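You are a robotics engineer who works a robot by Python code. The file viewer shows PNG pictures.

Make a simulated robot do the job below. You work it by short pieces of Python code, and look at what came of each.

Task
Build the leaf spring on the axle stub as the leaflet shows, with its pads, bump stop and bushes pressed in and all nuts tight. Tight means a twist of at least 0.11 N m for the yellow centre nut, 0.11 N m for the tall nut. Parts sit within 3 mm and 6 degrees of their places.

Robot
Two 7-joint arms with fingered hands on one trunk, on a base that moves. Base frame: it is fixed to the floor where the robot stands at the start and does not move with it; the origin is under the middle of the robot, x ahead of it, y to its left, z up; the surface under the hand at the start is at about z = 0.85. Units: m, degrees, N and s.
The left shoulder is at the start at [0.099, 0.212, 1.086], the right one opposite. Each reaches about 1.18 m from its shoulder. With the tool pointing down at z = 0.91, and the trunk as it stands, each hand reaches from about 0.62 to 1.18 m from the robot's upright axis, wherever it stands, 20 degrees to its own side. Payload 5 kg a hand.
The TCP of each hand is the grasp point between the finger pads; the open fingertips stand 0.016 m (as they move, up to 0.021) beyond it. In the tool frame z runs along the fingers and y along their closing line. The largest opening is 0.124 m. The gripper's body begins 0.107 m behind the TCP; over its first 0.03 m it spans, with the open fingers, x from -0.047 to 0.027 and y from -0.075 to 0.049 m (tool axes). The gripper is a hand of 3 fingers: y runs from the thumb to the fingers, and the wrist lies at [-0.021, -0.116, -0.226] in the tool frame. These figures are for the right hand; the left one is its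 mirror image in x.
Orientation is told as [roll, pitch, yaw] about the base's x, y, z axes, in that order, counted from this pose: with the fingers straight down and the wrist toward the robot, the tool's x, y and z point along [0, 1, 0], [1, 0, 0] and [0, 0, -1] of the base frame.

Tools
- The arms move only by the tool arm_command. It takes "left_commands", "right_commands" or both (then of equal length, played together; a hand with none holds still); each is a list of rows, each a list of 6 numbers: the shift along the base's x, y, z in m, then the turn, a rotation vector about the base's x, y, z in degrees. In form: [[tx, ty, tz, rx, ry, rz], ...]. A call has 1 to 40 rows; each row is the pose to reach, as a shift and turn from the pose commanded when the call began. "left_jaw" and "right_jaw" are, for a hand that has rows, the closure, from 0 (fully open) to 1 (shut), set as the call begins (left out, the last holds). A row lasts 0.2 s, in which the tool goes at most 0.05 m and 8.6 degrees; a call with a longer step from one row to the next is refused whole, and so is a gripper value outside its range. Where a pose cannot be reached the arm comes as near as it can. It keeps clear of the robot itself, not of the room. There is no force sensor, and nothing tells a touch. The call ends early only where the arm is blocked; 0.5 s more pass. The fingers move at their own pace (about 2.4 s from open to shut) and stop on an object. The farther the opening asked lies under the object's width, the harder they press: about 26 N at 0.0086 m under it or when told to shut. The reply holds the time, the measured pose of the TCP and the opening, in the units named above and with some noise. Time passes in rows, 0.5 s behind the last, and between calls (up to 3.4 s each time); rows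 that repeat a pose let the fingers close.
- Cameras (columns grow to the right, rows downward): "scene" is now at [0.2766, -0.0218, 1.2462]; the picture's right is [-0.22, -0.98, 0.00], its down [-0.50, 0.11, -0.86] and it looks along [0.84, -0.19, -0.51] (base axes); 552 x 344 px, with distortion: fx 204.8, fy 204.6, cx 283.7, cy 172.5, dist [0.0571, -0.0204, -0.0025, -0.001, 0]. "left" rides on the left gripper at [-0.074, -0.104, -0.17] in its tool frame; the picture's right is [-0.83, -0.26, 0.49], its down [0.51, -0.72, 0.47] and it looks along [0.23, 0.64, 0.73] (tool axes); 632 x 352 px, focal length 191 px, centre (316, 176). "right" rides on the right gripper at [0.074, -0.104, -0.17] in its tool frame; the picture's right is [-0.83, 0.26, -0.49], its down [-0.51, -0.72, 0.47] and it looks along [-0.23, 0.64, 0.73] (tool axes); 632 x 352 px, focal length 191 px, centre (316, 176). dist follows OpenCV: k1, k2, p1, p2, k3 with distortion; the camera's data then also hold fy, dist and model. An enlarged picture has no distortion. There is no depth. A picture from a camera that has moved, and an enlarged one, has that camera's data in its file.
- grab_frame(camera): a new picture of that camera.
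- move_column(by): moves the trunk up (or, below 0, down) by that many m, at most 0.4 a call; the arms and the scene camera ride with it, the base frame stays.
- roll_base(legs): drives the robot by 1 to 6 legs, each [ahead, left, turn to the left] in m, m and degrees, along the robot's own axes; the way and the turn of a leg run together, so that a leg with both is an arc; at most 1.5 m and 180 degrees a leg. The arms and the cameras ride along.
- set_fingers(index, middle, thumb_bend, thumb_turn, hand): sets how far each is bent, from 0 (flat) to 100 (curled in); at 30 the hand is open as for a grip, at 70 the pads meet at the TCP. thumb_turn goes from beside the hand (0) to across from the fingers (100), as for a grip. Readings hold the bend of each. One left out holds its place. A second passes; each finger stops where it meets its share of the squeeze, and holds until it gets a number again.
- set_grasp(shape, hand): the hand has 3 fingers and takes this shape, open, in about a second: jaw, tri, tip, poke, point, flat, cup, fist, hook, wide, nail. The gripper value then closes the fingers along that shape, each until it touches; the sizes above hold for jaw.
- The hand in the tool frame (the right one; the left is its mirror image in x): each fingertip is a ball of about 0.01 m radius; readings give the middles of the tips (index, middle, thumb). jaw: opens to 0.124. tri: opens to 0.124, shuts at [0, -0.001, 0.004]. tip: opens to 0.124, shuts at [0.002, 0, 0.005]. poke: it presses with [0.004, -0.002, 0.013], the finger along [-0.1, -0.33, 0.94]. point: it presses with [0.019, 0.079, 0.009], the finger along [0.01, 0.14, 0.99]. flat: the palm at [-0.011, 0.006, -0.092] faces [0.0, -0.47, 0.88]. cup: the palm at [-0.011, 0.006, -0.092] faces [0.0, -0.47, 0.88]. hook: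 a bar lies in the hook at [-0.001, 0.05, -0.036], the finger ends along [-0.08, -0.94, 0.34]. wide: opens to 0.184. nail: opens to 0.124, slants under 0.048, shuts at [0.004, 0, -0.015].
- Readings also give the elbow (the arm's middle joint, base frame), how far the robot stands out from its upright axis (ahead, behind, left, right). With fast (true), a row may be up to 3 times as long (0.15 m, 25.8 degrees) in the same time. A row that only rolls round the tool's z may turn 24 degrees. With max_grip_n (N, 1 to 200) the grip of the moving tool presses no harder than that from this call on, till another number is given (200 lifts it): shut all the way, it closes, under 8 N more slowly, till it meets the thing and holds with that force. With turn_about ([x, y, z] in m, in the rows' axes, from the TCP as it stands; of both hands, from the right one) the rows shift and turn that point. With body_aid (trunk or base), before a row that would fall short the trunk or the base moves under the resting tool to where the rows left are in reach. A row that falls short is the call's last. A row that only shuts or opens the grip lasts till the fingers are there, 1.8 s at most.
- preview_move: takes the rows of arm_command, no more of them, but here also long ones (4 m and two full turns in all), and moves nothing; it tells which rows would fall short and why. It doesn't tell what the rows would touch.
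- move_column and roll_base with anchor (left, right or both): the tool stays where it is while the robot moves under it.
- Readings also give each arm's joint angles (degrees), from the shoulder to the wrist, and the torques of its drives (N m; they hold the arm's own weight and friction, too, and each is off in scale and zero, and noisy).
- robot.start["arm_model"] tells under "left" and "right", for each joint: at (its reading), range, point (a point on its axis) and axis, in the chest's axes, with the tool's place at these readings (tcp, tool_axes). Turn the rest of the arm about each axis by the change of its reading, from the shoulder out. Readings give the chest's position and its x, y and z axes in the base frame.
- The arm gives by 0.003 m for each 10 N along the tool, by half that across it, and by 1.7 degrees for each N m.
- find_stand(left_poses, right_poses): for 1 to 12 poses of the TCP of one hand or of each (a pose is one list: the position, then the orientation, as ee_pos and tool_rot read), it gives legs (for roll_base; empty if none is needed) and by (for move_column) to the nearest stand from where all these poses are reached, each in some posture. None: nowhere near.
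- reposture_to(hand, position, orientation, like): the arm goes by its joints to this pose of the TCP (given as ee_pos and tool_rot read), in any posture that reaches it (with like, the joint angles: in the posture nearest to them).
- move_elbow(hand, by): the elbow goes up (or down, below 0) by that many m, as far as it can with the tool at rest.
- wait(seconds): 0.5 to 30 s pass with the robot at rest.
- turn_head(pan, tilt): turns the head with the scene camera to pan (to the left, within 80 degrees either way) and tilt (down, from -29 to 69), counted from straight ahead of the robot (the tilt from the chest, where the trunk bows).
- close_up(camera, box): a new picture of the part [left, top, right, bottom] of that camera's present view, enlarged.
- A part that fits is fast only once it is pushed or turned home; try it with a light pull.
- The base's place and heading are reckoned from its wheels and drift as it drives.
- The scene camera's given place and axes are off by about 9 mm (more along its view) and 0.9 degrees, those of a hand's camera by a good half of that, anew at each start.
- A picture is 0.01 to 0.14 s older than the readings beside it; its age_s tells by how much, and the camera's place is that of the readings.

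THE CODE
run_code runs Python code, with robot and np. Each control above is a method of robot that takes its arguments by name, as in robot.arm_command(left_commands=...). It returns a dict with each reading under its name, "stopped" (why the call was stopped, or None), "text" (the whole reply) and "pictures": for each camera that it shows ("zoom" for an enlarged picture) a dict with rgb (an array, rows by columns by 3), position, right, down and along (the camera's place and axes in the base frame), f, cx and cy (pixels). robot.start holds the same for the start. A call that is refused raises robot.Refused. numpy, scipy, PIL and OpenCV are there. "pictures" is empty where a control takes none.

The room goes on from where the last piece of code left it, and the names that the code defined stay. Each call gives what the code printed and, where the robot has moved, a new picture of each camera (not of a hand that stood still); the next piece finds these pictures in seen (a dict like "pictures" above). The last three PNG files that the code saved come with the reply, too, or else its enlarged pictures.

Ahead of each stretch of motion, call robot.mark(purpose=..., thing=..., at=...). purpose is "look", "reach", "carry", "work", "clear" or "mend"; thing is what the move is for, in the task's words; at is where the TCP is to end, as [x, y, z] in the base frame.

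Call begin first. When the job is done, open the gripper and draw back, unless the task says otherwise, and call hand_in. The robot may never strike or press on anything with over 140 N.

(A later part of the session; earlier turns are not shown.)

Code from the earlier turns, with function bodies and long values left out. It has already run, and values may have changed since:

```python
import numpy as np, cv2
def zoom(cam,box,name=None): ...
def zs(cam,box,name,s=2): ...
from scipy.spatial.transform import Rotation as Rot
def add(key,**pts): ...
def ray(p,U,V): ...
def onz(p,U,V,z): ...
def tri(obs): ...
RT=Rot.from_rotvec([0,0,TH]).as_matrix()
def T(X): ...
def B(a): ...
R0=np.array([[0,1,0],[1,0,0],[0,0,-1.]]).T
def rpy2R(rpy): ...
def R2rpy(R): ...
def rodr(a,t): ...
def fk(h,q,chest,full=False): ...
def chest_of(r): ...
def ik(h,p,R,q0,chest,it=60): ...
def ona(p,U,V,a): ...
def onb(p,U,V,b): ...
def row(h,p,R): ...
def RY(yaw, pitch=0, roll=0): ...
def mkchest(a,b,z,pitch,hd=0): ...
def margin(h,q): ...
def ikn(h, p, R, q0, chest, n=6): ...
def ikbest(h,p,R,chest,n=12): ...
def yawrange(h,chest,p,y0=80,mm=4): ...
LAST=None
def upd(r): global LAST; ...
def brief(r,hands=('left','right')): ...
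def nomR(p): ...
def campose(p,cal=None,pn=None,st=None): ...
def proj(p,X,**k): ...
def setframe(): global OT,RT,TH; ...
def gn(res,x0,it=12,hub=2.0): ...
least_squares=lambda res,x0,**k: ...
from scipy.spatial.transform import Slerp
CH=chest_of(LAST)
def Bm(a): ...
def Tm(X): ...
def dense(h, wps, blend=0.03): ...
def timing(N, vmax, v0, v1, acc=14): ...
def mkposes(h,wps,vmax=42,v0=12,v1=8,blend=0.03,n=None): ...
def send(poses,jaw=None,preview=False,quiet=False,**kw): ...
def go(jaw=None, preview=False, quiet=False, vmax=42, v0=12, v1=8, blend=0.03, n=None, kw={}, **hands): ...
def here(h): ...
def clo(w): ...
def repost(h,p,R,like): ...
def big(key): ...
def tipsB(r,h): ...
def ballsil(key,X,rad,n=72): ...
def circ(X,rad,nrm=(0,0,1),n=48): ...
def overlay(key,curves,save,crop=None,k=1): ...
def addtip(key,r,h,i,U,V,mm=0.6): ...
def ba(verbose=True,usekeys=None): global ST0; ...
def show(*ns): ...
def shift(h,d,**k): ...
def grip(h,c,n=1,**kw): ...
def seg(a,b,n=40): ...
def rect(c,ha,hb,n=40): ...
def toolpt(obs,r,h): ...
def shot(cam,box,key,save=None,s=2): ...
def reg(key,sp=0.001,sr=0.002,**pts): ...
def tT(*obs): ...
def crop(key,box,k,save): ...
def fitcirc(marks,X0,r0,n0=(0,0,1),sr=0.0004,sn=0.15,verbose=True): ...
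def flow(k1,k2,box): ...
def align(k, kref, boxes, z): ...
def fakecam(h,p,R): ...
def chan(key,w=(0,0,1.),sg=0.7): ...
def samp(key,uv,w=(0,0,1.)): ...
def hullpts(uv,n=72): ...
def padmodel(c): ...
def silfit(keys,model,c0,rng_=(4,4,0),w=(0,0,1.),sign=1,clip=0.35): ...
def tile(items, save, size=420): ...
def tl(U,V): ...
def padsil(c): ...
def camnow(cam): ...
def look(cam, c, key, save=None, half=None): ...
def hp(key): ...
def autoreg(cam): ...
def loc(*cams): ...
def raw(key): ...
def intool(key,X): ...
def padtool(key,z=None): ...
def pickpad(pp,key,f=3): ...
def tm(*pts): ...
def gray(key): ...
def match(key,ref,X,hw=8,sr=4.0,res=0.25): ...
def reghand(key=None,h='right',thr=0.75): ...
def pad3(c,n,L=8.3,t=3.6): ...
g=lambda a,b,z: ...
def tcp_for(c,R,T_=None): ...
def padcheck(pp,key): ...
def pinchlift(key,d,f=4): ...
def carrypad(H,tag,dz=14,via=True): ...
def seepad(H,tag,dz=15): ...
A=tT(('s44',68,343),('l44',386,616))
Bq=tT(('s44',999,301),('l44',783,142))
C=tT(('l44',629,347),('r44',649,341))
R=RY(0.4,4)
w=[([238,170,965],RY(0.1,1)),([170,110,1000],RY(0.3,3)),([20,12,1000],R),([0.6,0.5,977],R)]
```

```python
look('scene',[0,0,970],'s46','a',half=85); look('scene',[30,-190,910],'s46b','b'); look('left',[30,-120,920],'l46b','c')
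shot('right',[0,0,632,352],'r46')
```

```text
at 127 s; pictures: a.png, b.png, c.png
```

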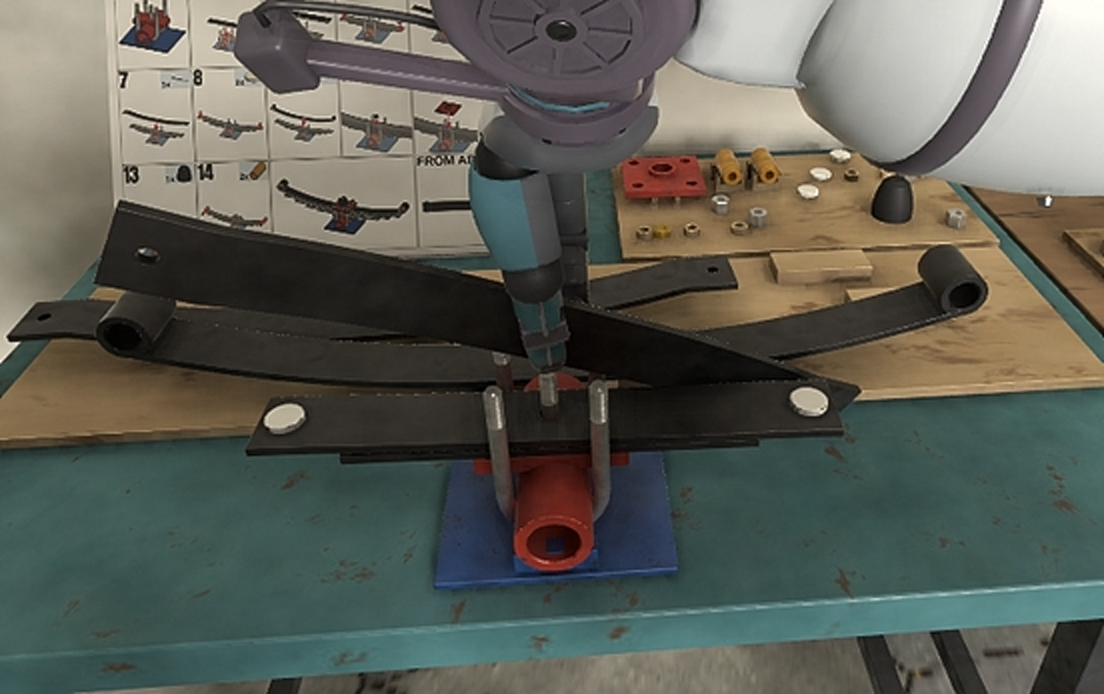

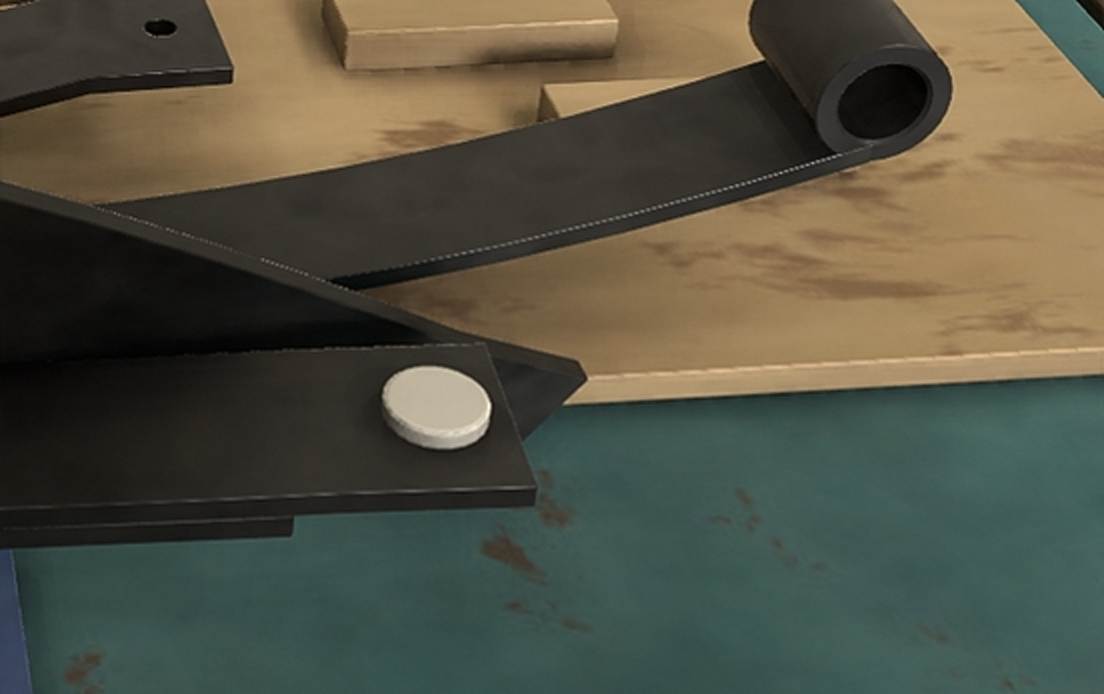

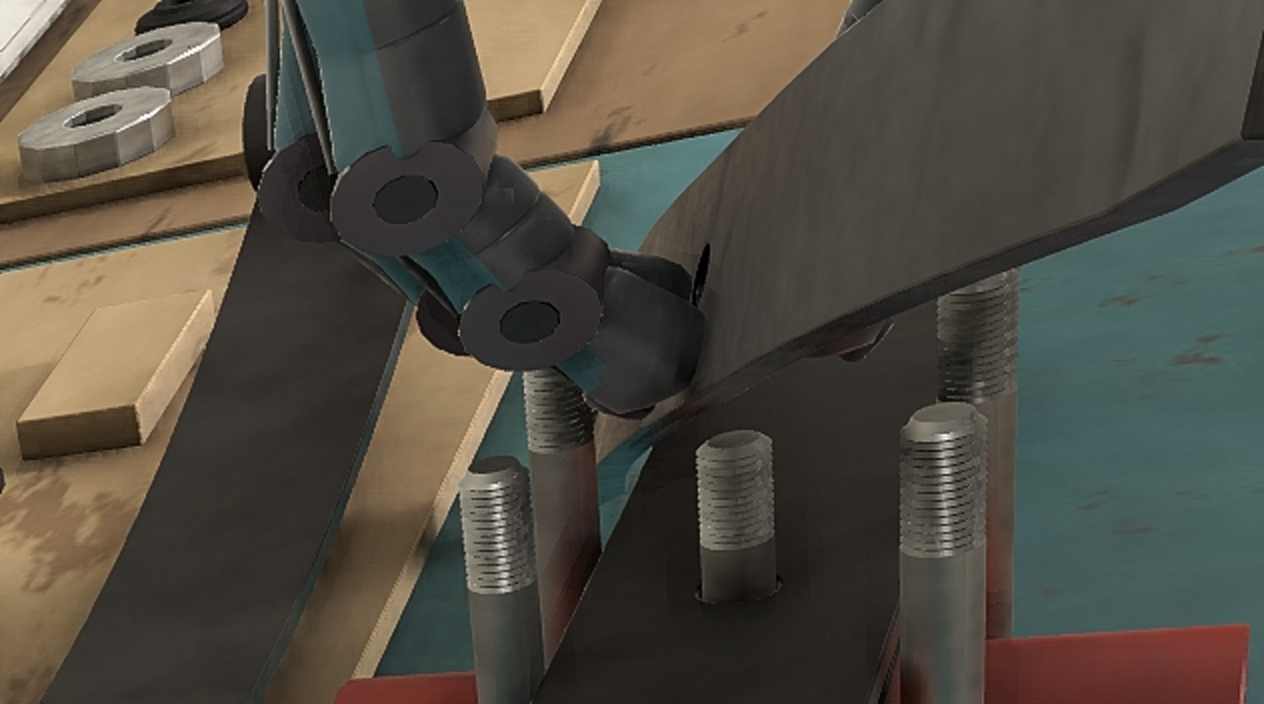

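```python
print('top-left convex',tT(('s46',120,208),('l45',949,15)),'bottom-left convex',tT(('s46',93,284),('l45',902,239)))
def leafpts(L,rise,flat=38,th=6.3,n=40):
    u=np.linspace(-L,L,n); w=rise*np.minimum(np.abs(u)/(L-flat),1)**2
    return u,w
def fitrigid(obs,p0,R0_,verbose=True):
    # obs: (key,U,V,model point mm); pose in table frame
    def res(x):
        Rm=Rot.from_rotvec(x[3:]).as_matrix()@R0_
        return np.concatenate([(proj(k,Bm(x[:3]*1000+Rm@np.array(m,float)))-[U,V]) for k,U,V,m in obs])
    s=gn(res,np.r_[np.array(p0)/1000,0,0,0],20); x=s.x; Rm=Rot.from_rotvec(x[3:]).as_matrix()@R0_
    if verbose: print('pos',(x[:3]*1000).round(1),'\naxes (cols)\n',Rm.round(3),'\nres',s.fun.round(1))
    return x[:3]*1000,Rm
for sg in (1,-1):
    th=6.2
    # model axes: x across (v), y along (u), z normal (concave side +). On edge: z -> sg*a
    R0_=np.array([[0,0,sg],[0,1,0],[-sg,0,0.]])
    top=-sg*22; 
    wa=lambda w: w if sg==1 else w-th    # face toward +a
    wf=lambda w: w-th if sg==1 else w    # face toward the robot
    obs=[('l45',858,152,(0,203.5,wa(10))),('s46',146,256,(0,203.5,wf(10))),
     ('l45',910,20,(top,219,wa(10))),('l45',864,241,(-top,219,wa(10))),('l45',949,15,(top,219,wf(10))),('l45',902,239,(-top,219,wf(10))),
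     ('s46',120,208,(top,219,wf(10))),('s46',93,284,(-top,219,wf(10))),('s46b',588,378,(top,-219,wf(10))),('s46b',577,360,(top,-219,wa(10))),('l46b',703,272,(0,0,wa(0)))]
    pL,RL=fitrigid(obs,[0,0,975],R0_)
    for m in [(22,-219,10),(-22,-219,10),(22,219,10),(-22,219,10),(22,0,0),(-22,0,0)]: print(m,(pL+RL@m).round(1))
    if sg==1: pL3,RL3=pL,RL
print([Tm(t).round(1) for t in tipsB(LAST,'right')])
```

```text
top-left convex (array([ -68.5,  160. , 1102.7]), [0.75, 0.75]) bottom-left convex (array([ -64.7,  184.1, 1065.5]), [0.73, 0.73])
pos [-14.2 -11.7 976.4] 
axes (cols)
 [[ 0.101 -0.256  0.961]
 [ 0.527  0.833  0.167]
 [-0.844  0.49   0.219]] 
res [ -1.3   2.    3.7  -1.6  -0.    1.7  -2.8  -0.1   5.9   0.2   1.8  -0.9   0.   -2.    3.1  -2.7  -0.8   0.8  -1.2  -2.  149.6  -0.4]
(22, -219, 10) [  53.7 -180.9  852.8]
(-22, -219, 10) [  49.3 -204.1  889.9]
(22, 219, 10) [ -58.5  184.1 1067.2]
(-22, 219, 10) [ -62.9  160.9 1104.4]
(22, 0, 0) [-12.   -0.1 957.8]
(-22, 0, 0) [-16.5 -23.3 994.9]
pos [ -1.7  -8.9 980. ] 
axes (cols)
 [[-0.097 -0.253 -0.963]
 [-0.524  0.835 -0.167]
 [ 0.846  0.488 -0.213]] 
res [-0.7  1.6  1.3 -2.2 -0.2  1.2 -1.8 -0.   5.9 -0.5  3.1 -1.  -2.7 -2.9  0.8 -3.   0.9  1.   0.4 -1.7  0.   4.1]
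(22, -219, 10) [  42.  -205.   889.6]
(-22, -219, 10) [  46.3 -182.   852.4]
(22, 219, 10) [ -68.9  160.8 1103.4]
(-22, 219, 10) [ -64.6  183.9 1066.2]
(22, 0, 0) [ -3.8 -20.4 998.6]
(-22, 0, 0) [  0.4   2.6 961.4]
[array([  7.8,   9.9, 975.6]), array([ 12.8, -13.3, 974.1]), array([-12.9,   0.7, 977.3])]
at 127 s; pictures: none, as the robot has not moved
```

```python
brief(LAST)
am=robot.start['arm_model']['left']
print(am)
print({k:v for k,v in LAST.items() if 'chest' in k})
```

```text
clock 127.3 stopped None
left T [  89.9  440.5 1077.8] rpy [-10.  -24.9 -39.9] w 0.1235 jaw bend [30.0, 30.0, 30.0, 97.0] 
   tips [[-0.0088, 0.0717, 0.0042], [0.0171, 0.0726, 0.0057], [-0.0004, -0.0718, 0.0024]] 
   q [95.8, 78.1, -36.5, 92.5, 122.3, -62.9, -28.9] tau [24.42, 16.45, 15.59, 1.23, 0.99, 1.37, 0.17] elbow [-0.427  0.66   1.05 ]
right T [  1.    1.6 978.8] rpy [0.  3.6 0.7] w 0.0113 jaw bend [71.0, 70.0, 65.0, 100.0] 
   tips [[0.0083, 0.0071, 0.0028], [-0.015, 0.0119, 0.004], [-0.0007, -0.0138, 0.0024]] 
   q [132.6, 32.0, -80.4, 121.2, 67.9, -96.2, 84.7] tau [38.04, -0.3, 17.1, -2.25, -0.82, 0.09, 0.27] elbow [-0.136 -0.456  1.14 ]
{'at': [123.67, 22.73, -48.86, 100.62, 55.17, -115.17, 56.41], 'range': [[-66.0, 170.0], [-23.0, 147.0], [-147.0, 147.0], [2.0, 144.0], [-164.0, 164.0], [-115.0, 115.0], [-172.0, 172.0]], 'point': [[0.02, 0.1279, 0.0], [0.02, 0.2117, 0.0], [0.1302, 0.2672, 0.0734], [0.3828, 0.3716, 0.2701], [0.3721, 0.2741, 0.378], [0.2934, 0.0477, 0.5589], [0.3461, 0.0477, 0.543]], 'axis': [[0.0, -1.0, 0.0], [-0.5544, 0.0, 0.8322], [-0.7676, -0.3864, -0.5114], [0.6291, -0.6068, -0.4858], [0.2619, 0.7539, -0.6025], [-0.2414, -0.5533, -0.7973], [-0.9571, 0.0, 0.2898]], 'slides': [False, False, False, False, False, False, False], 'tcp': [0.5199, 0.0264, 0.4451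], 'tool_axes': [[0.0, 1.0, 0.0], [0.8074, 0.0, 0.59], [0.59, 0.0, -0.8074]], 'ax': array([[ 0.    , -1.    ,  0.    ],
       [-0.5544,  0.    ,  0.8322],
       [-0.7676, -0.3864, -0.5114],
       [ 0.6291, -0.6068, -0.4858],
       [ 0.2619,  0.7539, -0.6025],
       [-0.2414, -0.5533, -0.7973],
       [-0.9571,  0.    ,  0.2898]]), 'pt': array([[0.02  , 0.1279, 0.    ],
       [0.02  , 0.2117, 0.    ],
       [0.1302, 0.2672, 0.0734],
       [0.3828, 0.3716, 0.2701],
       [0.3721, 0.2741, 0.378 ],
       [0.2934, 0.0477, 0.5589],
       [0.3461, 0.0477, 0.543 ]]), 'Rt': array([[ 0.    ,  0.8074,  0.59  ],
       [ 1.    ,  0.    ,  0.    ],
       [ 0.    ,  0.59  , -0.8074]])}
{'chest position': [0.1323, 0.206, 1.1], 'chest axes': [[0.741, -0.3217, -0.5894], [0.3981, 0.9173, -0.0002], [0.5407, -0.2345, 0.8079]]}
at 127 s; pictures: none, as the robot has not moved
```

```python
pL3,RL3=pL,RL
def Rv(ax,deg): ax=np.array(ax,float); return Rot.from_rotvec(ax/np.linalg.norm(ax)*np.radians(deg)).as_matrix()
def leftrel(al,u=197):
    # left tool in leaf frame (x across, y along, z hollow side): approach from the +y end, swung by al toward -x edge
    z=np.array([np.sin(np.radians(al)),-np.cos(np.radians(al)),0]); y=np.array([0,0,-1.]); x=np.cross(y,z)
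    Rr=np.c_[x,y,z]; return np.array([0,u,6.9])-Rr@[3.0,-0.5,3.0],Rr
def hand_of(P,rel): return P[0]+P[1]@rel[0], RT@P[1]@rel[1]
def leafR(yaw,inc,roll): return Rv([0,0,1],yaw)@Rv([1,0,0],inc)@Rv([0,1,0],roll)
print(Rot.from_matrix(RL3).as_euler('ZXY',degrees=True))
pp,RR,pts,axs=fk('left',LAST['left_joint angles'],CH,True); print([Tm(x).round() for x in pts],Tm(pp).round())
def at_corner(c,R,m): return np.array(c,float)-R@np.array(m,float),R
for al in (0,15,30):
    rel=leftrel(al); q=np.array(LAST['left_joint angles']); print('al',al)
    seq=[(pL3,RL3),at_corner([10,-330,850],leafR(0,29,-90),(-22,-219,7)),at_corner([10,-330,850],leafR(0,29,-45),(-22,-219,4)),at_corner([10,-330,850],leafR(0,29,0),(-22,-219,4)),(np.array([0,0,990.]),np.eye(3)),(np.array([0,0,930.]),np.eye(3))]
    for P in seq:
        p,R=hand_of(P,rel); q,e=ikn('left',Bm(p),R,q,CH,12); pts=fk('left',q,CH,True)[2]
        print(p.round(),q.round(),round(e,4),'elbow',Tm(pts[3]).round(),'wrist',Tm(pts[5]).round())
```

```text
[  16.861    29.2213 -104.1536]
[array([-551.,  110., 1087.]), array([-550.,  194., 1087.]), array([-523.,  334., 1072.]), array([-427.,  656., 1051.]), array([-292.,  666., 1105.]), array([ -23.,  613., 1226.]), array([   9.,  576., 1201.])] [  90.  441. 1077.]
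al 0
[ -59.  155. 1079.] [ 83.  90. -37. 143.  58. -28. 103.] 0.0002 elbow [-509.  671. 1093.] wrist [-225.  336. 1146.]
[  11.   24. 1075.] [ 94.  56. -39. 130.  70. -54.  91.] 0.0 elbow [-291.  575.  956.] wrist [-105.  232. 1166.]
[  26.   27. 1070.] [120.  55. -62. 123.  86. -73. 128.] 0.0 elbow [-246.  564. 1073.] wrist [ -71.  192. 1238.]
[  35.   35. 1055.] [137.  50. -82. 109. 114. -82. 152.] 0.0 elbow [-221.  536. 1156.] wrist [  14.  176. 1266.]
[  3. 200. 996.] [ 88.  71. -42. 111. 127. -74. 124.] 0.0 elbow [-391.  638. 1001.] wrist [ -18.  426. 1112.]
[  3. 200. 936.] [ 77.  69. -35. 111. 122. -73. 121.] 0.0 elbow [-400.  632.  963.] wrist [ -18.  426. 1052.]
al 15
[ -59.  157. 1078.] [ 35. 116. -11. 142. 116.  24.  55.] 0.0 elbow [-506.  626. 1288.] wrist [-216.  356. 1091.]
[  11.   25. 1075.] [ -0. 126.  29. 131. 124.  18.  64.] 0.0 elbow [-343.  566. 1307.] wrist [-105.  249. 1108.]
[  25.   28. 1070.] [ 16. 147.  18. 130. 164.   2.  81.] 0.0057 elbow [-376.  443. 1457.] wrist [-110.  207. 1193.]
[  34.   36. 1056.] [ -6. 133.  54. 118. 120. -53. 160.] 0.0 elbow [-299.  522. 1329.] wrist [ -45.  166. 1260.]
[  2. 201. 996.] [-17. 100.  54. 120. 135. -48. 126.] 0.0 elbow [-445.  659. 1134.] wrist [ -77.  413. 1112.]
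[  2. 201. 936.] [-22. 100.  51. 120. 135. -43. 121.] 0.0 elbow [-438.  658. 1125.] wrist [ -77.  413. 1052.]
al 30
[ -59.  157. 1078.] [ 136.   91. -108.  139.  107.   14.   56.] 0.0001 elbow [-516.  672. 1080.] wrist [-204.  361. 1032.]
[  11.   26. 1074.] [ 136.   68. -107.  131.  135.   13.   44.] 0.0 elbow [-338.  623. 1113.] wrist [-105.  251. 1049.]
[  25.   29. 1069.] [ 170.   53. -145.  134.  164.   26.   64.] 0.0744 elbow [-306.  560. 1276.] wrist [-127.  214. 1066.]
[  33.   36. 1056.] [ 170.   41. -147.  116.  164.  -13.  112.] 0.1775 elbow [-255.  487. 1325.] wrist [   0.  209. 1093.]
[  1. 201. 996.] [ 139.   85. -100.  129.  112.  -41.  155.] 0.0001 elbow [-472.  667. 1097.] wrist [-130.  386. 1112.]
[  1. 201. 936.] [107.  85. -75. 129. 107. -38. 153.] 0.0002 elbow [-472.  667. 1071.] wrist [-130.  386. 1052.]
at 127 s; pictures: none, as the robot has not moved
```

```python
relL=leftrel(0,198)
pg,Rg=hand_of((pL3,RL3),relL); ud=RL3[:,1]
print(pg,Rot.from_matrix(RT.T@Rg@R0.T).as_euler('xyz',degrees=True))
p0,R0l=here('left')
Rm=Slerp([0,1],Rot.from_matrix([R0l,Rg]))(0.75).as_matrix()
w=[(pg+ud*135+[25,0,-15],Rm),(pg+ud*90,Rg),(pg+ud*55,Rg)]
r=go(left=w+[(pg,Rg)],preview=True)
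```

```text
[ -59.0149  156.3239 1079.3126] [-60.0202 -12.322    9.8427]
14 rows: every row is in reach
left fingertips at the last pose, as now bent (base frame): [[0.734, 0.146, 1.1], [0.742, 0.156, 1.078], [0.6, 0.183, 1.063]]
at 127 s; pictures: scene
```

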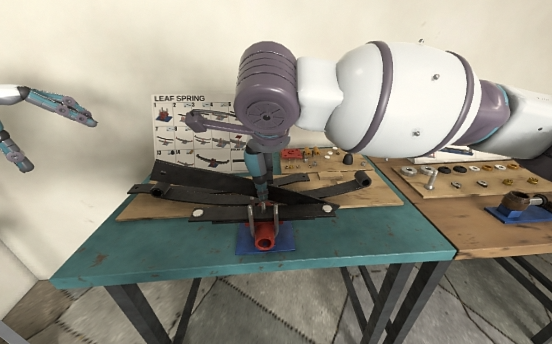

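```python
robot.mark(purpose='mend',thing='third leaf, rolled on edge in the grip',at=list(Bm(pg)))
r=go(left=w,jaw={'left':clo(50)},vmax=35,v0=10,v1=5)
loc('scene')
look('scene',pg+[0,20,0],'s47','a',half=60); look('left',pg,'l47','b',half=60)
```

```text
clock 131.3 stopped None
left T [ -73.6  201.4 1105.9] rpy [-60.  -12.4  10. ] w 0.0501 jaw bend [54.0, 54.0, 54.0, 100.0] 
   tips [[-0.0089, 0.0344, 0.005], [0.0145, 0.0347, 0.0038], [0.0003, -0.0363, 0.0031]] 
   q [55.0, 122.0, -19.6, 141.6, 123.9, 6.9, 49.1] tau [9.47, 21.47, 11.23, -4.36, 0.0, 1.68, -0.04] elbow [-0.59   0.604  1.325]
autoreg [('scene', 50)]
at 131 s; pictures: scene, right, left, a.png, b.png
```

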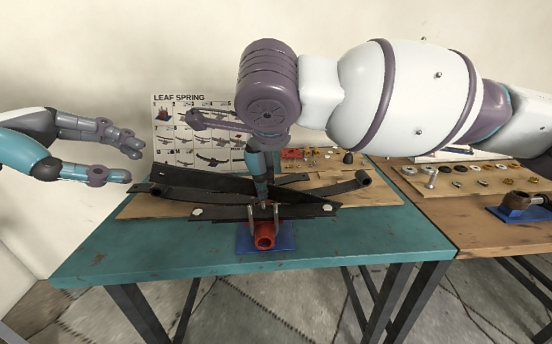

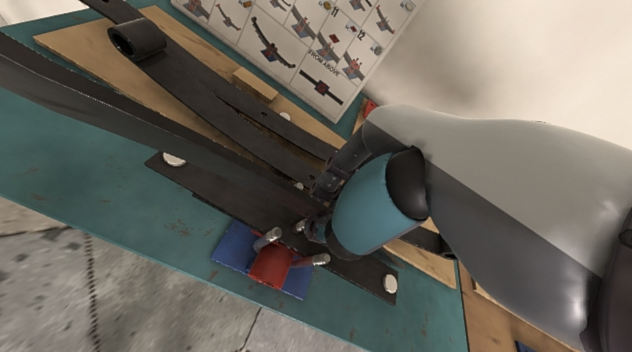

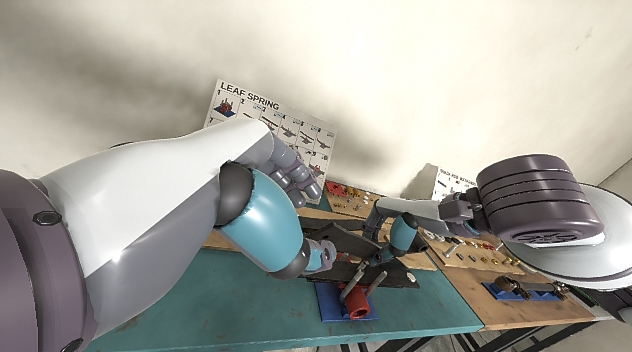

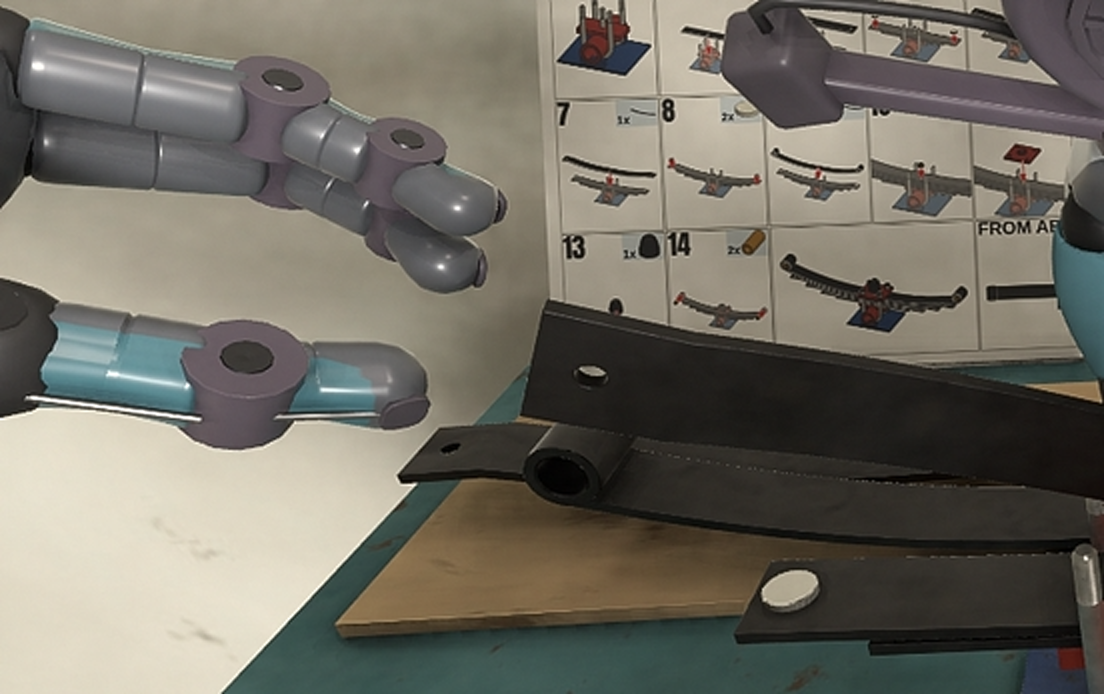

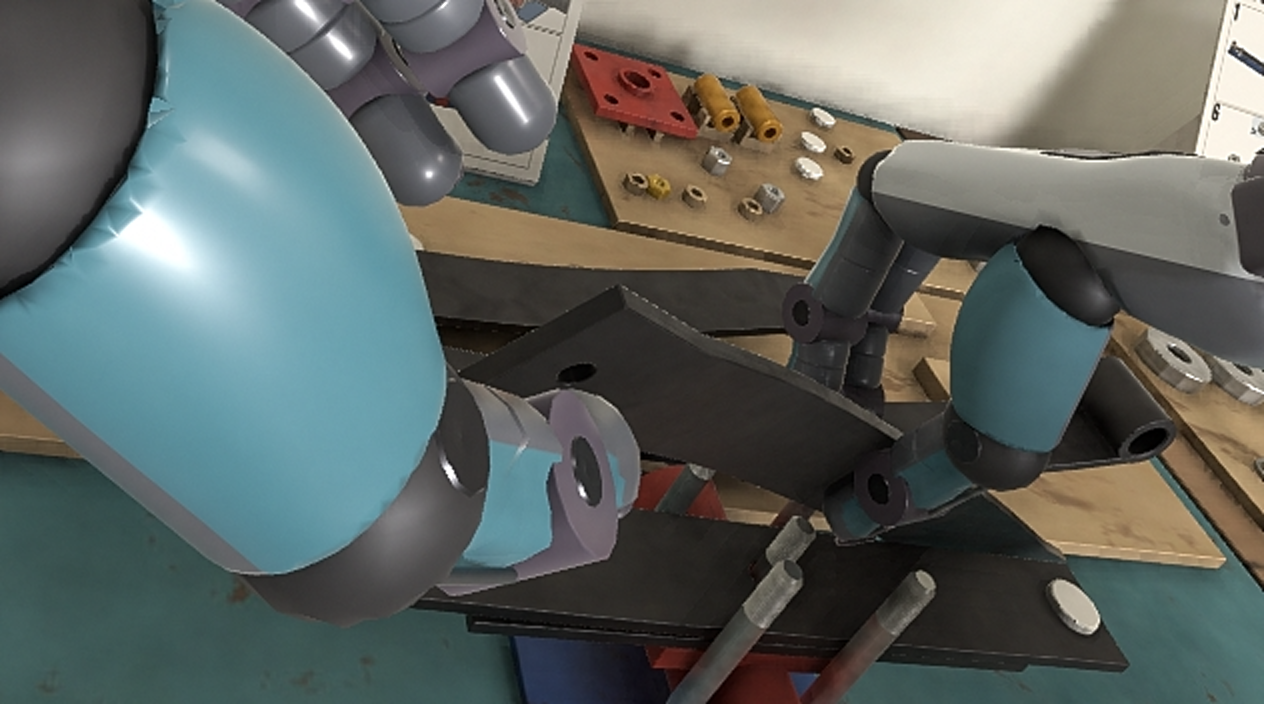

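```python
X,e=tT(('s47',590,372),('l47',577,373)); print(X,e,'model',(pL3+RL3@[0,203.5,10]).round(1), intool('l47',Bm(X)).round(1))
X,e=tT(('s47',546,312),('l47',622,304)); print(X,e,'model',(pL3+RL3@[22,219,10]).round(1), intool('l47',Bm(X)).round(1))
r=go(left=[(pg,Rg)],preview=True)
```

```text
[ -58.2  164.8 1069.5] [0.45, 0.45] model [ -62.8  159.4 1077.2] [13.1  0.8 52.2]
[ -63.1  167.7 1093.8] [1.34, 1.34] model [ -68.9  160.8 1103.4] [-6.4  1.8 36.7]
4 rows: every row is in reach
left fingertips at the last pose, as now bent (base frame): [[0.699, 0.154, 1.091], [0.706, 0.165, 1.072], [0.634, 0.174, 1.07]]
at 131 s; pictures: scene
```

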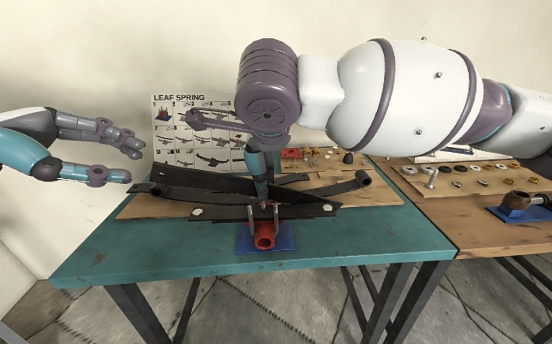

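```python
def leafcurves(P,L=219,rise=10,flat=38,th=6.2,holes=(0,203.5,-203.5),n=41):
    u=np.linspace(-L,L,n); w=rise*np.minimum(np.abs(u)/(L-flat),1)**2; out=[]
    for x in (-22,22):
        for dz in (0,-th): out.append(np.array([Bm(P[0]+P[1]@[x,uu,ww+dz]) for uu,ww in zip(u,w)]))
    for hh in holes:
        r_=6.1 if hh==0 else 3.7; ww=0 if hh==0 else rise
        out.append(np.array([Bm(P[0]+P[1]@[r_*np.cos(t),hh+r_*np.sin(t),ww]) for t in np.linspace(0,2*np.pi,12,endpoint=False)]))
    return out
cv=leafcurves((pL3,RL3))
look('scene',[0,0,970],'s47b',half=85); shot('right',[0,0,632,352],'r47')
tile([('s47',pg,60,cv),('l47',pg,60,cv),('r47',pg*0.6+0.4*pL3,90,cv)],'a',size=520)
tile([('s46',pg,60,cv),('s47b',pg,60,cv),('r46',pg*0.6+0.4*pL3,90,cv)],'b',size=520)
tile([('s46',[40,-190,900],60,cv),('s47b',[40,-190,900],60,cv),('l47',[0,0,970],60,cv)],'c',size=520)
```

```text
at 131 s; pictures: a.png, b.png, c.png
```

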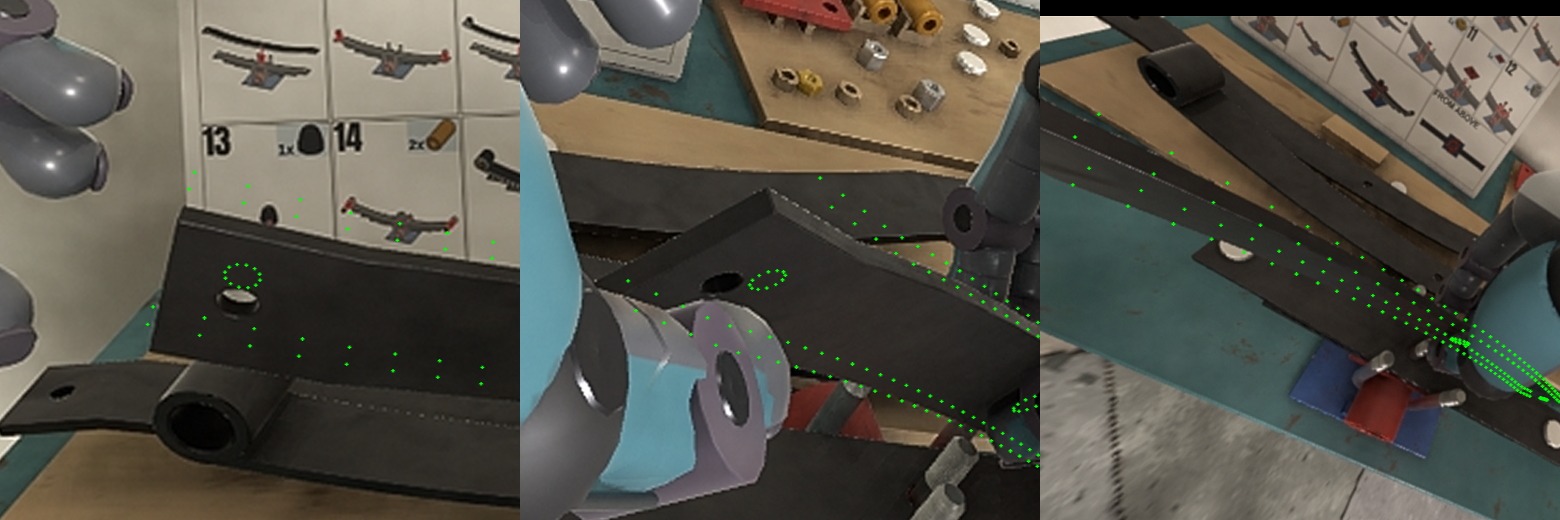

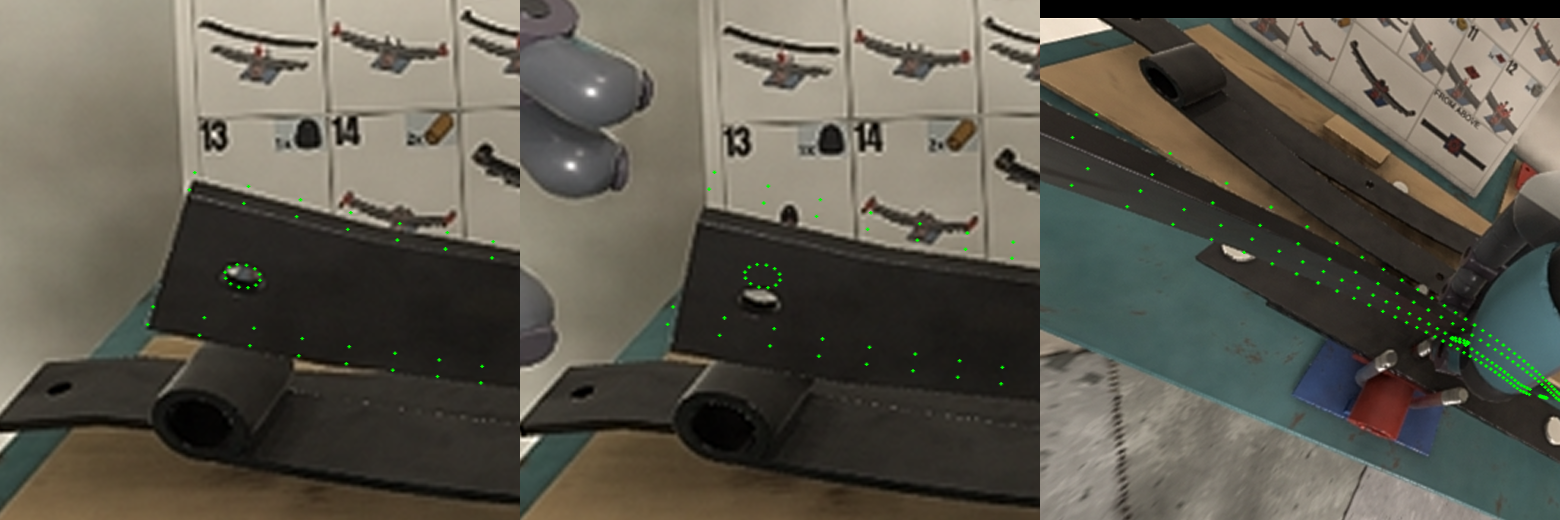

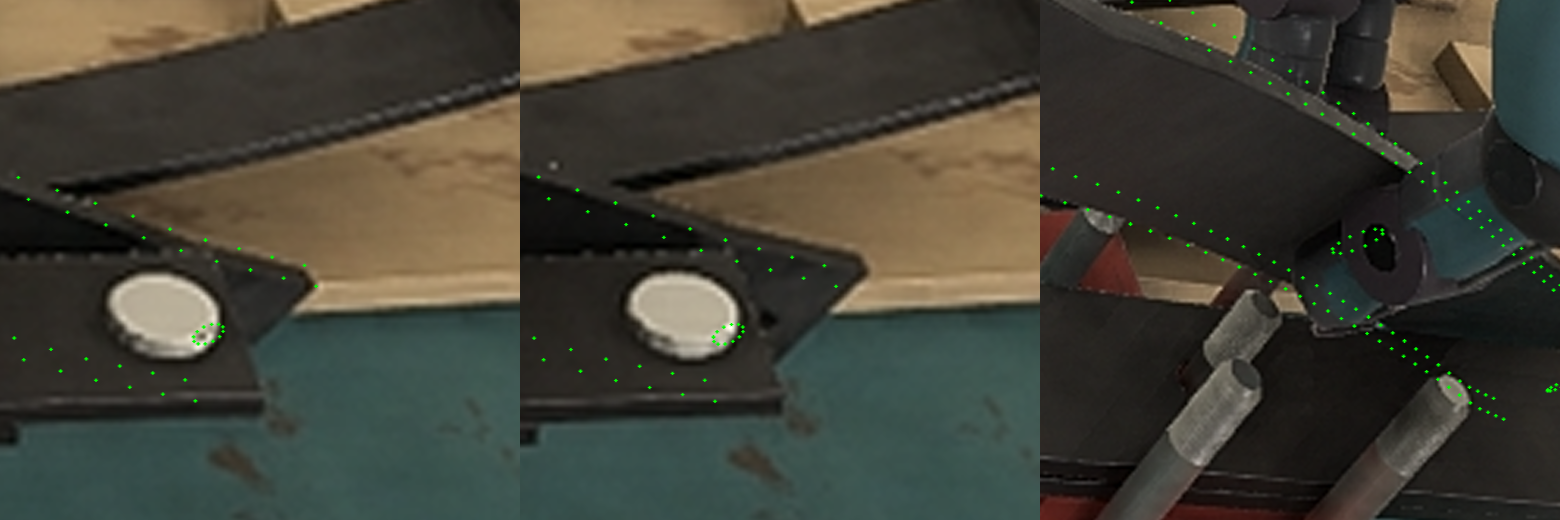

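```python
Mk=tm((768,323),(868,272),(862,255))   # right hole, right top corners in s47b
print(Mk)
th=6.2
obs=[('s47',590,372,(0,203.5,10)),('l47',577,373,(0,203.5,10)),('s47',546,312,(22,219,10)),('l47',622,304,(22,219,10)),('s47',522,414,(-22,219,10)),('l47',619,286,(22,219,10-th)),('s47',548,300,(22,219,10-th)),
 ('s47b',*Mk['s47b'][1],(22,-219,10)),('s47b',*Mk['s47b'][2],(22,-219,10-th))]
pL3,RL3=fitrigid(obs,pL3,RL3); print(Rot.from_matrix(RL3).as_euler('ZXY',degrees=True))
for m in [(22,-219,10),(-22,-219,10),(-22,-219,4),(22,219,10),(-22,219,10),(22,0,0),(-22,0,0)]: print(m,(pL3+RL3@m).round(1))
cv=leafcurves((pL3,RL3))
tile([('s47',pg,60,cv),('l47',[0,0,970],60,cv),('r47',pg*0.6+0.4*pL3,90,cv)],'a',size=520)
print([(RL3.T@(Tm(t)-pL3)).round(1) for t in tipsB(LAST,'right')])
```

```text
{'s47b': [(np.float64(839.1098718682407), np.float64(405.4401527883166)), (np.float64(873.7511899498562), np.float64(387.77308056669267)), (np.float64(871.6727108649593), np.float64(381.884056492818))]}
pos [ -1.7  -9.3 979.2] 
axes (cols)
 [[-0.116 -0.231 -0.966]
 [-0.484  0.863 -0.148]
 [ 0.867  0.45  -0.211]] 
res [ 1.6  1.  -1.9  4.9 -1.1 -5.4  2.6  7.9 -0.9 -1.9 -3.7 -0.8  1.6 -6.9  1.1  0.5 -0.8 -0.9]
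[  14.9631   26.7654 -103.6935]
(22, -219, 10) [  36.6 -210.4  897.5]
(-22, -219, 10) [  41.7 -189.1  859.3]
(-22, -219, 4) [  47.5 -188.2  860.6]
(22, 219, 10) [ -64.4  167.4 1094.7]
(-22, 219, 10) [ -59.3  188.7 1056.6]
(22, 0, 0) [ -4.3 -20.  998.2]
(-22, 0, 0) [  0.8   1.3 960.1]
[array([-12.9,  11.7, -12.3]), array([ -1.4, -11.2, -13. ]), array([-4. , 10.6,  8.6])]
at 131 s; pictures: a.png
```

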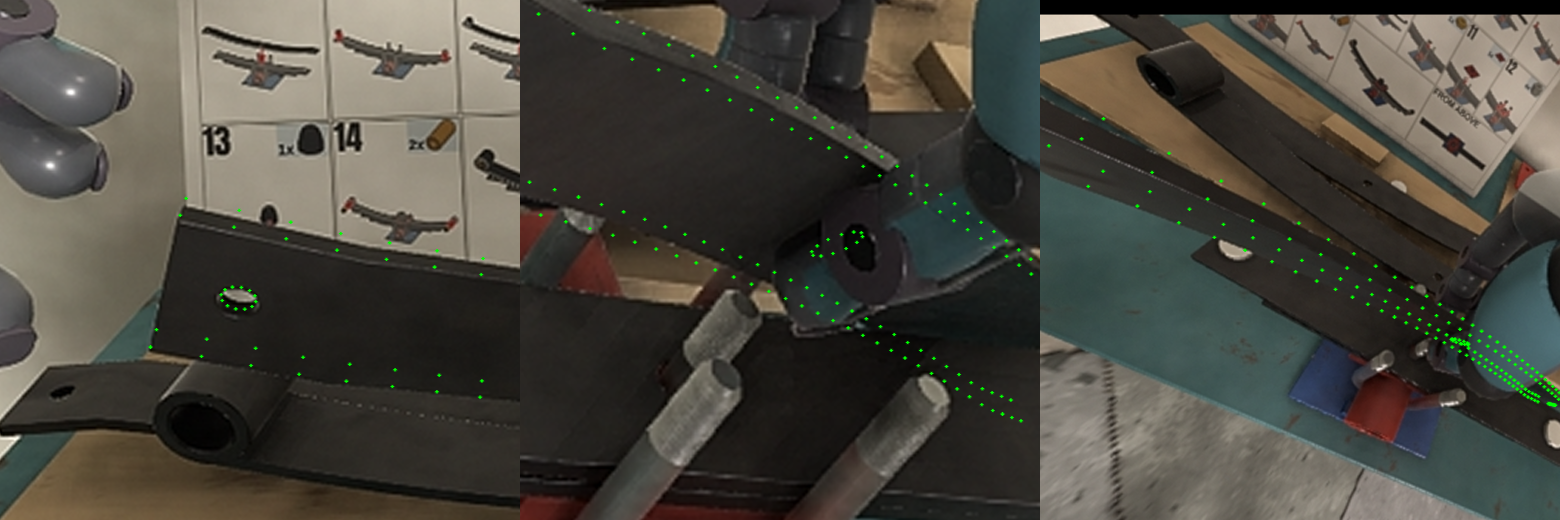

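```python
relL=leftrel(0,198)
pg,Rg=hand_of((pL3,RL3),relL); ud=RL3[:,1]
robot.mark(purpose='mend',thing='third leaf: take its raised end',at=list(Bm(pg)))
r=go(left=[(pg+ud*38,Rg),(pg,Rg)],vmax=20,v0=8,v1=5,blend=0.01,jaw={'left':clo(32)})
loc('scene')
look('scene',pg,'s48','a',half=50); look('left',pg,'l48','b',half=50)
cv=leafcurves((pL3,RL3))
tile([('s48',pg,50,cv),('l48',pg,50,cv)],'c',size=600)
```

```text
clock 132.7 stopped None
left T [ -53.4  161.5 1070.1] rpy [-62.4 -12.2   9. ] w 0.0331 jaw bend [60.0, 60.0, 59.0, 100.0] 
   tips [[-0.0072, 0.025, 0.0053], [0.0155, 0.0256, 0.0045], [-0.0001, -0.0263, 0.003]] 
   q [37.5, 124.5, -10.0, 142.1, 127.7, 18.8, 45.1] tau [14.21, 21.08, 10.51, -3.57, -0.22, 1.69, 0.02] elbow [-0.517  0.59   1.352]
autoreg [('scene', 55)]
at 133 s; pictures: scene, left, a.png, b.png, c.png
```

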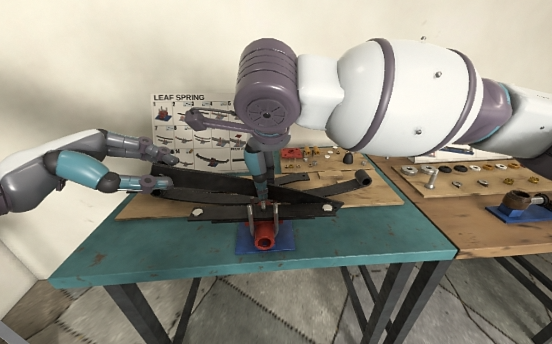

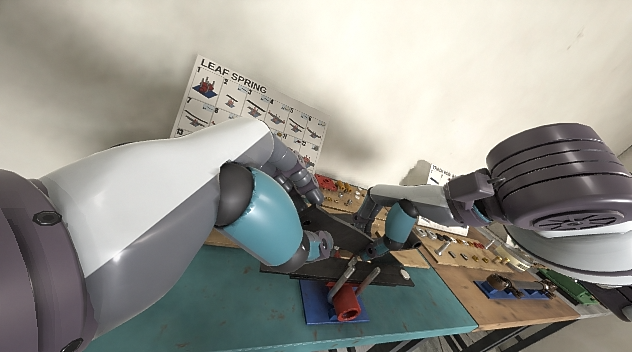

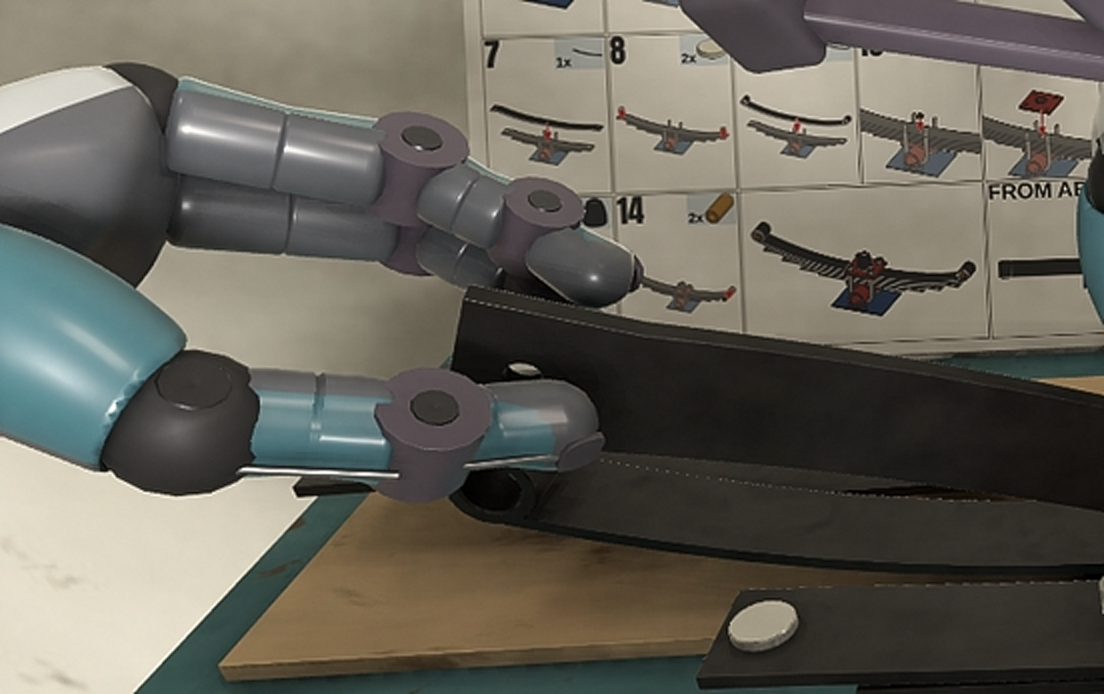

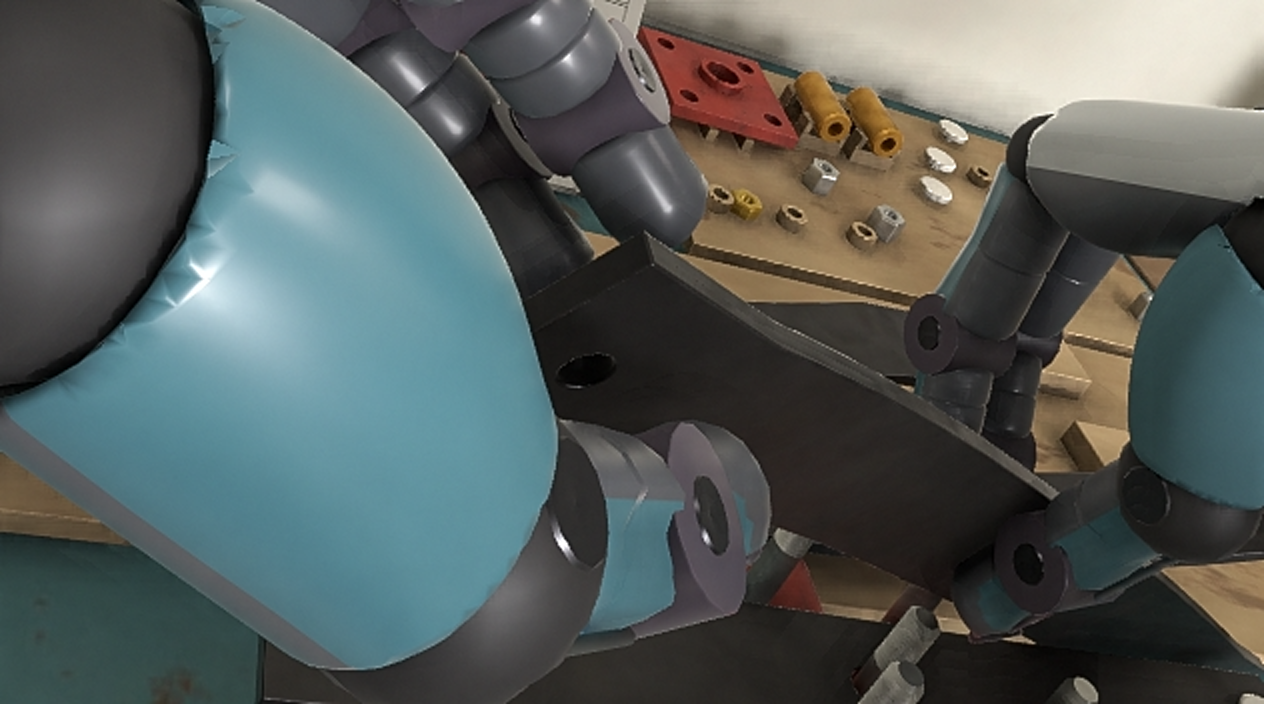

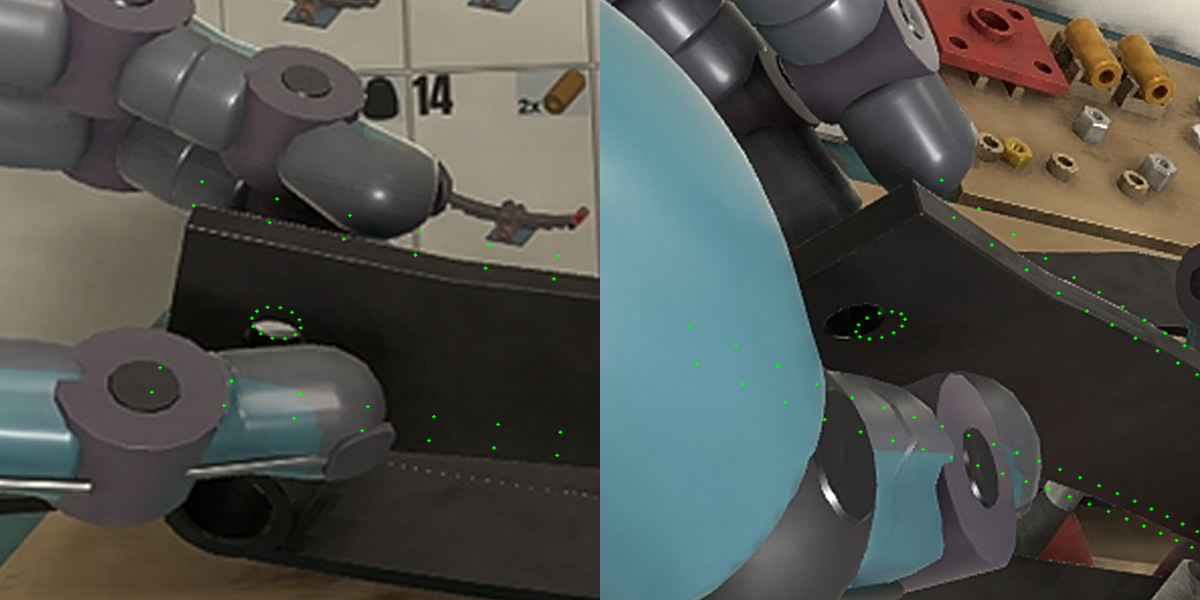

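```python
X,e=tT(('s48',522,376),('l48',586,370)); t1=intool('l48',Bm(X)); print(X,e,t1.round(1))
X2,e=tT(('s48',467,299),('l48',653,264)); t2=intool('l48',Bm(X2)); print(X2,e,t2.round(1))
d=np.array([(t1[0]+t2[0]+22)/2-3.0,(t1[1]+t2[1])/2+3.1+0.5,0]); print('move in tool',d.round(1))
d=np.clip(d,-5,5); p,R=here('left'); dT=(R@d)@RT
shift('left',dT,n=1,quiet=True)
r=grip('left',1.0,n=3,max_grip_n=200); brief(r,['right'])
loc('scene')
look('scene',[0,0,970],'s49','a',half=85); look('left',pg,'l49','b',half=60)
```

```text
[ -55.6  167.3 1065. ] [1.02, 1.02] [ 7.  -2.4 -3.2]
[ -61.5  170.2 1090.8] [1.12, 1.12] [-14.6  -2.2 -18.8]
move in tool [4.2 1.3 0. ]
clock 135.5 stopped None
left T [ -52.2  163.5 1066.2] rpy [-62.3 -12.2   9. ] w 0.0022 jaw bend [71.0, 70.0, 67.0, 100.0] 
   tips [[-0.007, 0.0072, 0.0043], [0.0161, 0.007, 0.0046], [0.0001, -0.0137, 0.0031]] 
   q [37.0, 124.0, -10.2, 141.8, 127.1, 18.9, 44.8] tau [13.8, 21.61, 11.03, -3.44, 0.0, 1.76, 0.08] elbow [-0.511  0.592  1.348]
clock 135.5 stopped None
right T [  2.5   0.1 979. ] rpy [-0.1  3.4  1.2] w 0.0091 jaw bend [71.0, 70.0, 66.0, 100.0] 
   tips [[0.0081, 0.0076, 0.0032], [-0.0169, 0.011, 0.0027], [0.0001, -0.0136, 0.0021]] 
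   q [132.9, 32.1, -80.2, 121.2, 68.0, -96.2, 84.2] tau [37.95, -1.26, 18.59, -2.25, -0.11, -0.11, 0.36] elbow [-0.137 -0.459  1.138]
autoreg [('scene', 53)]
at 136 s; pictures: scene, left, a.png, b.png
```

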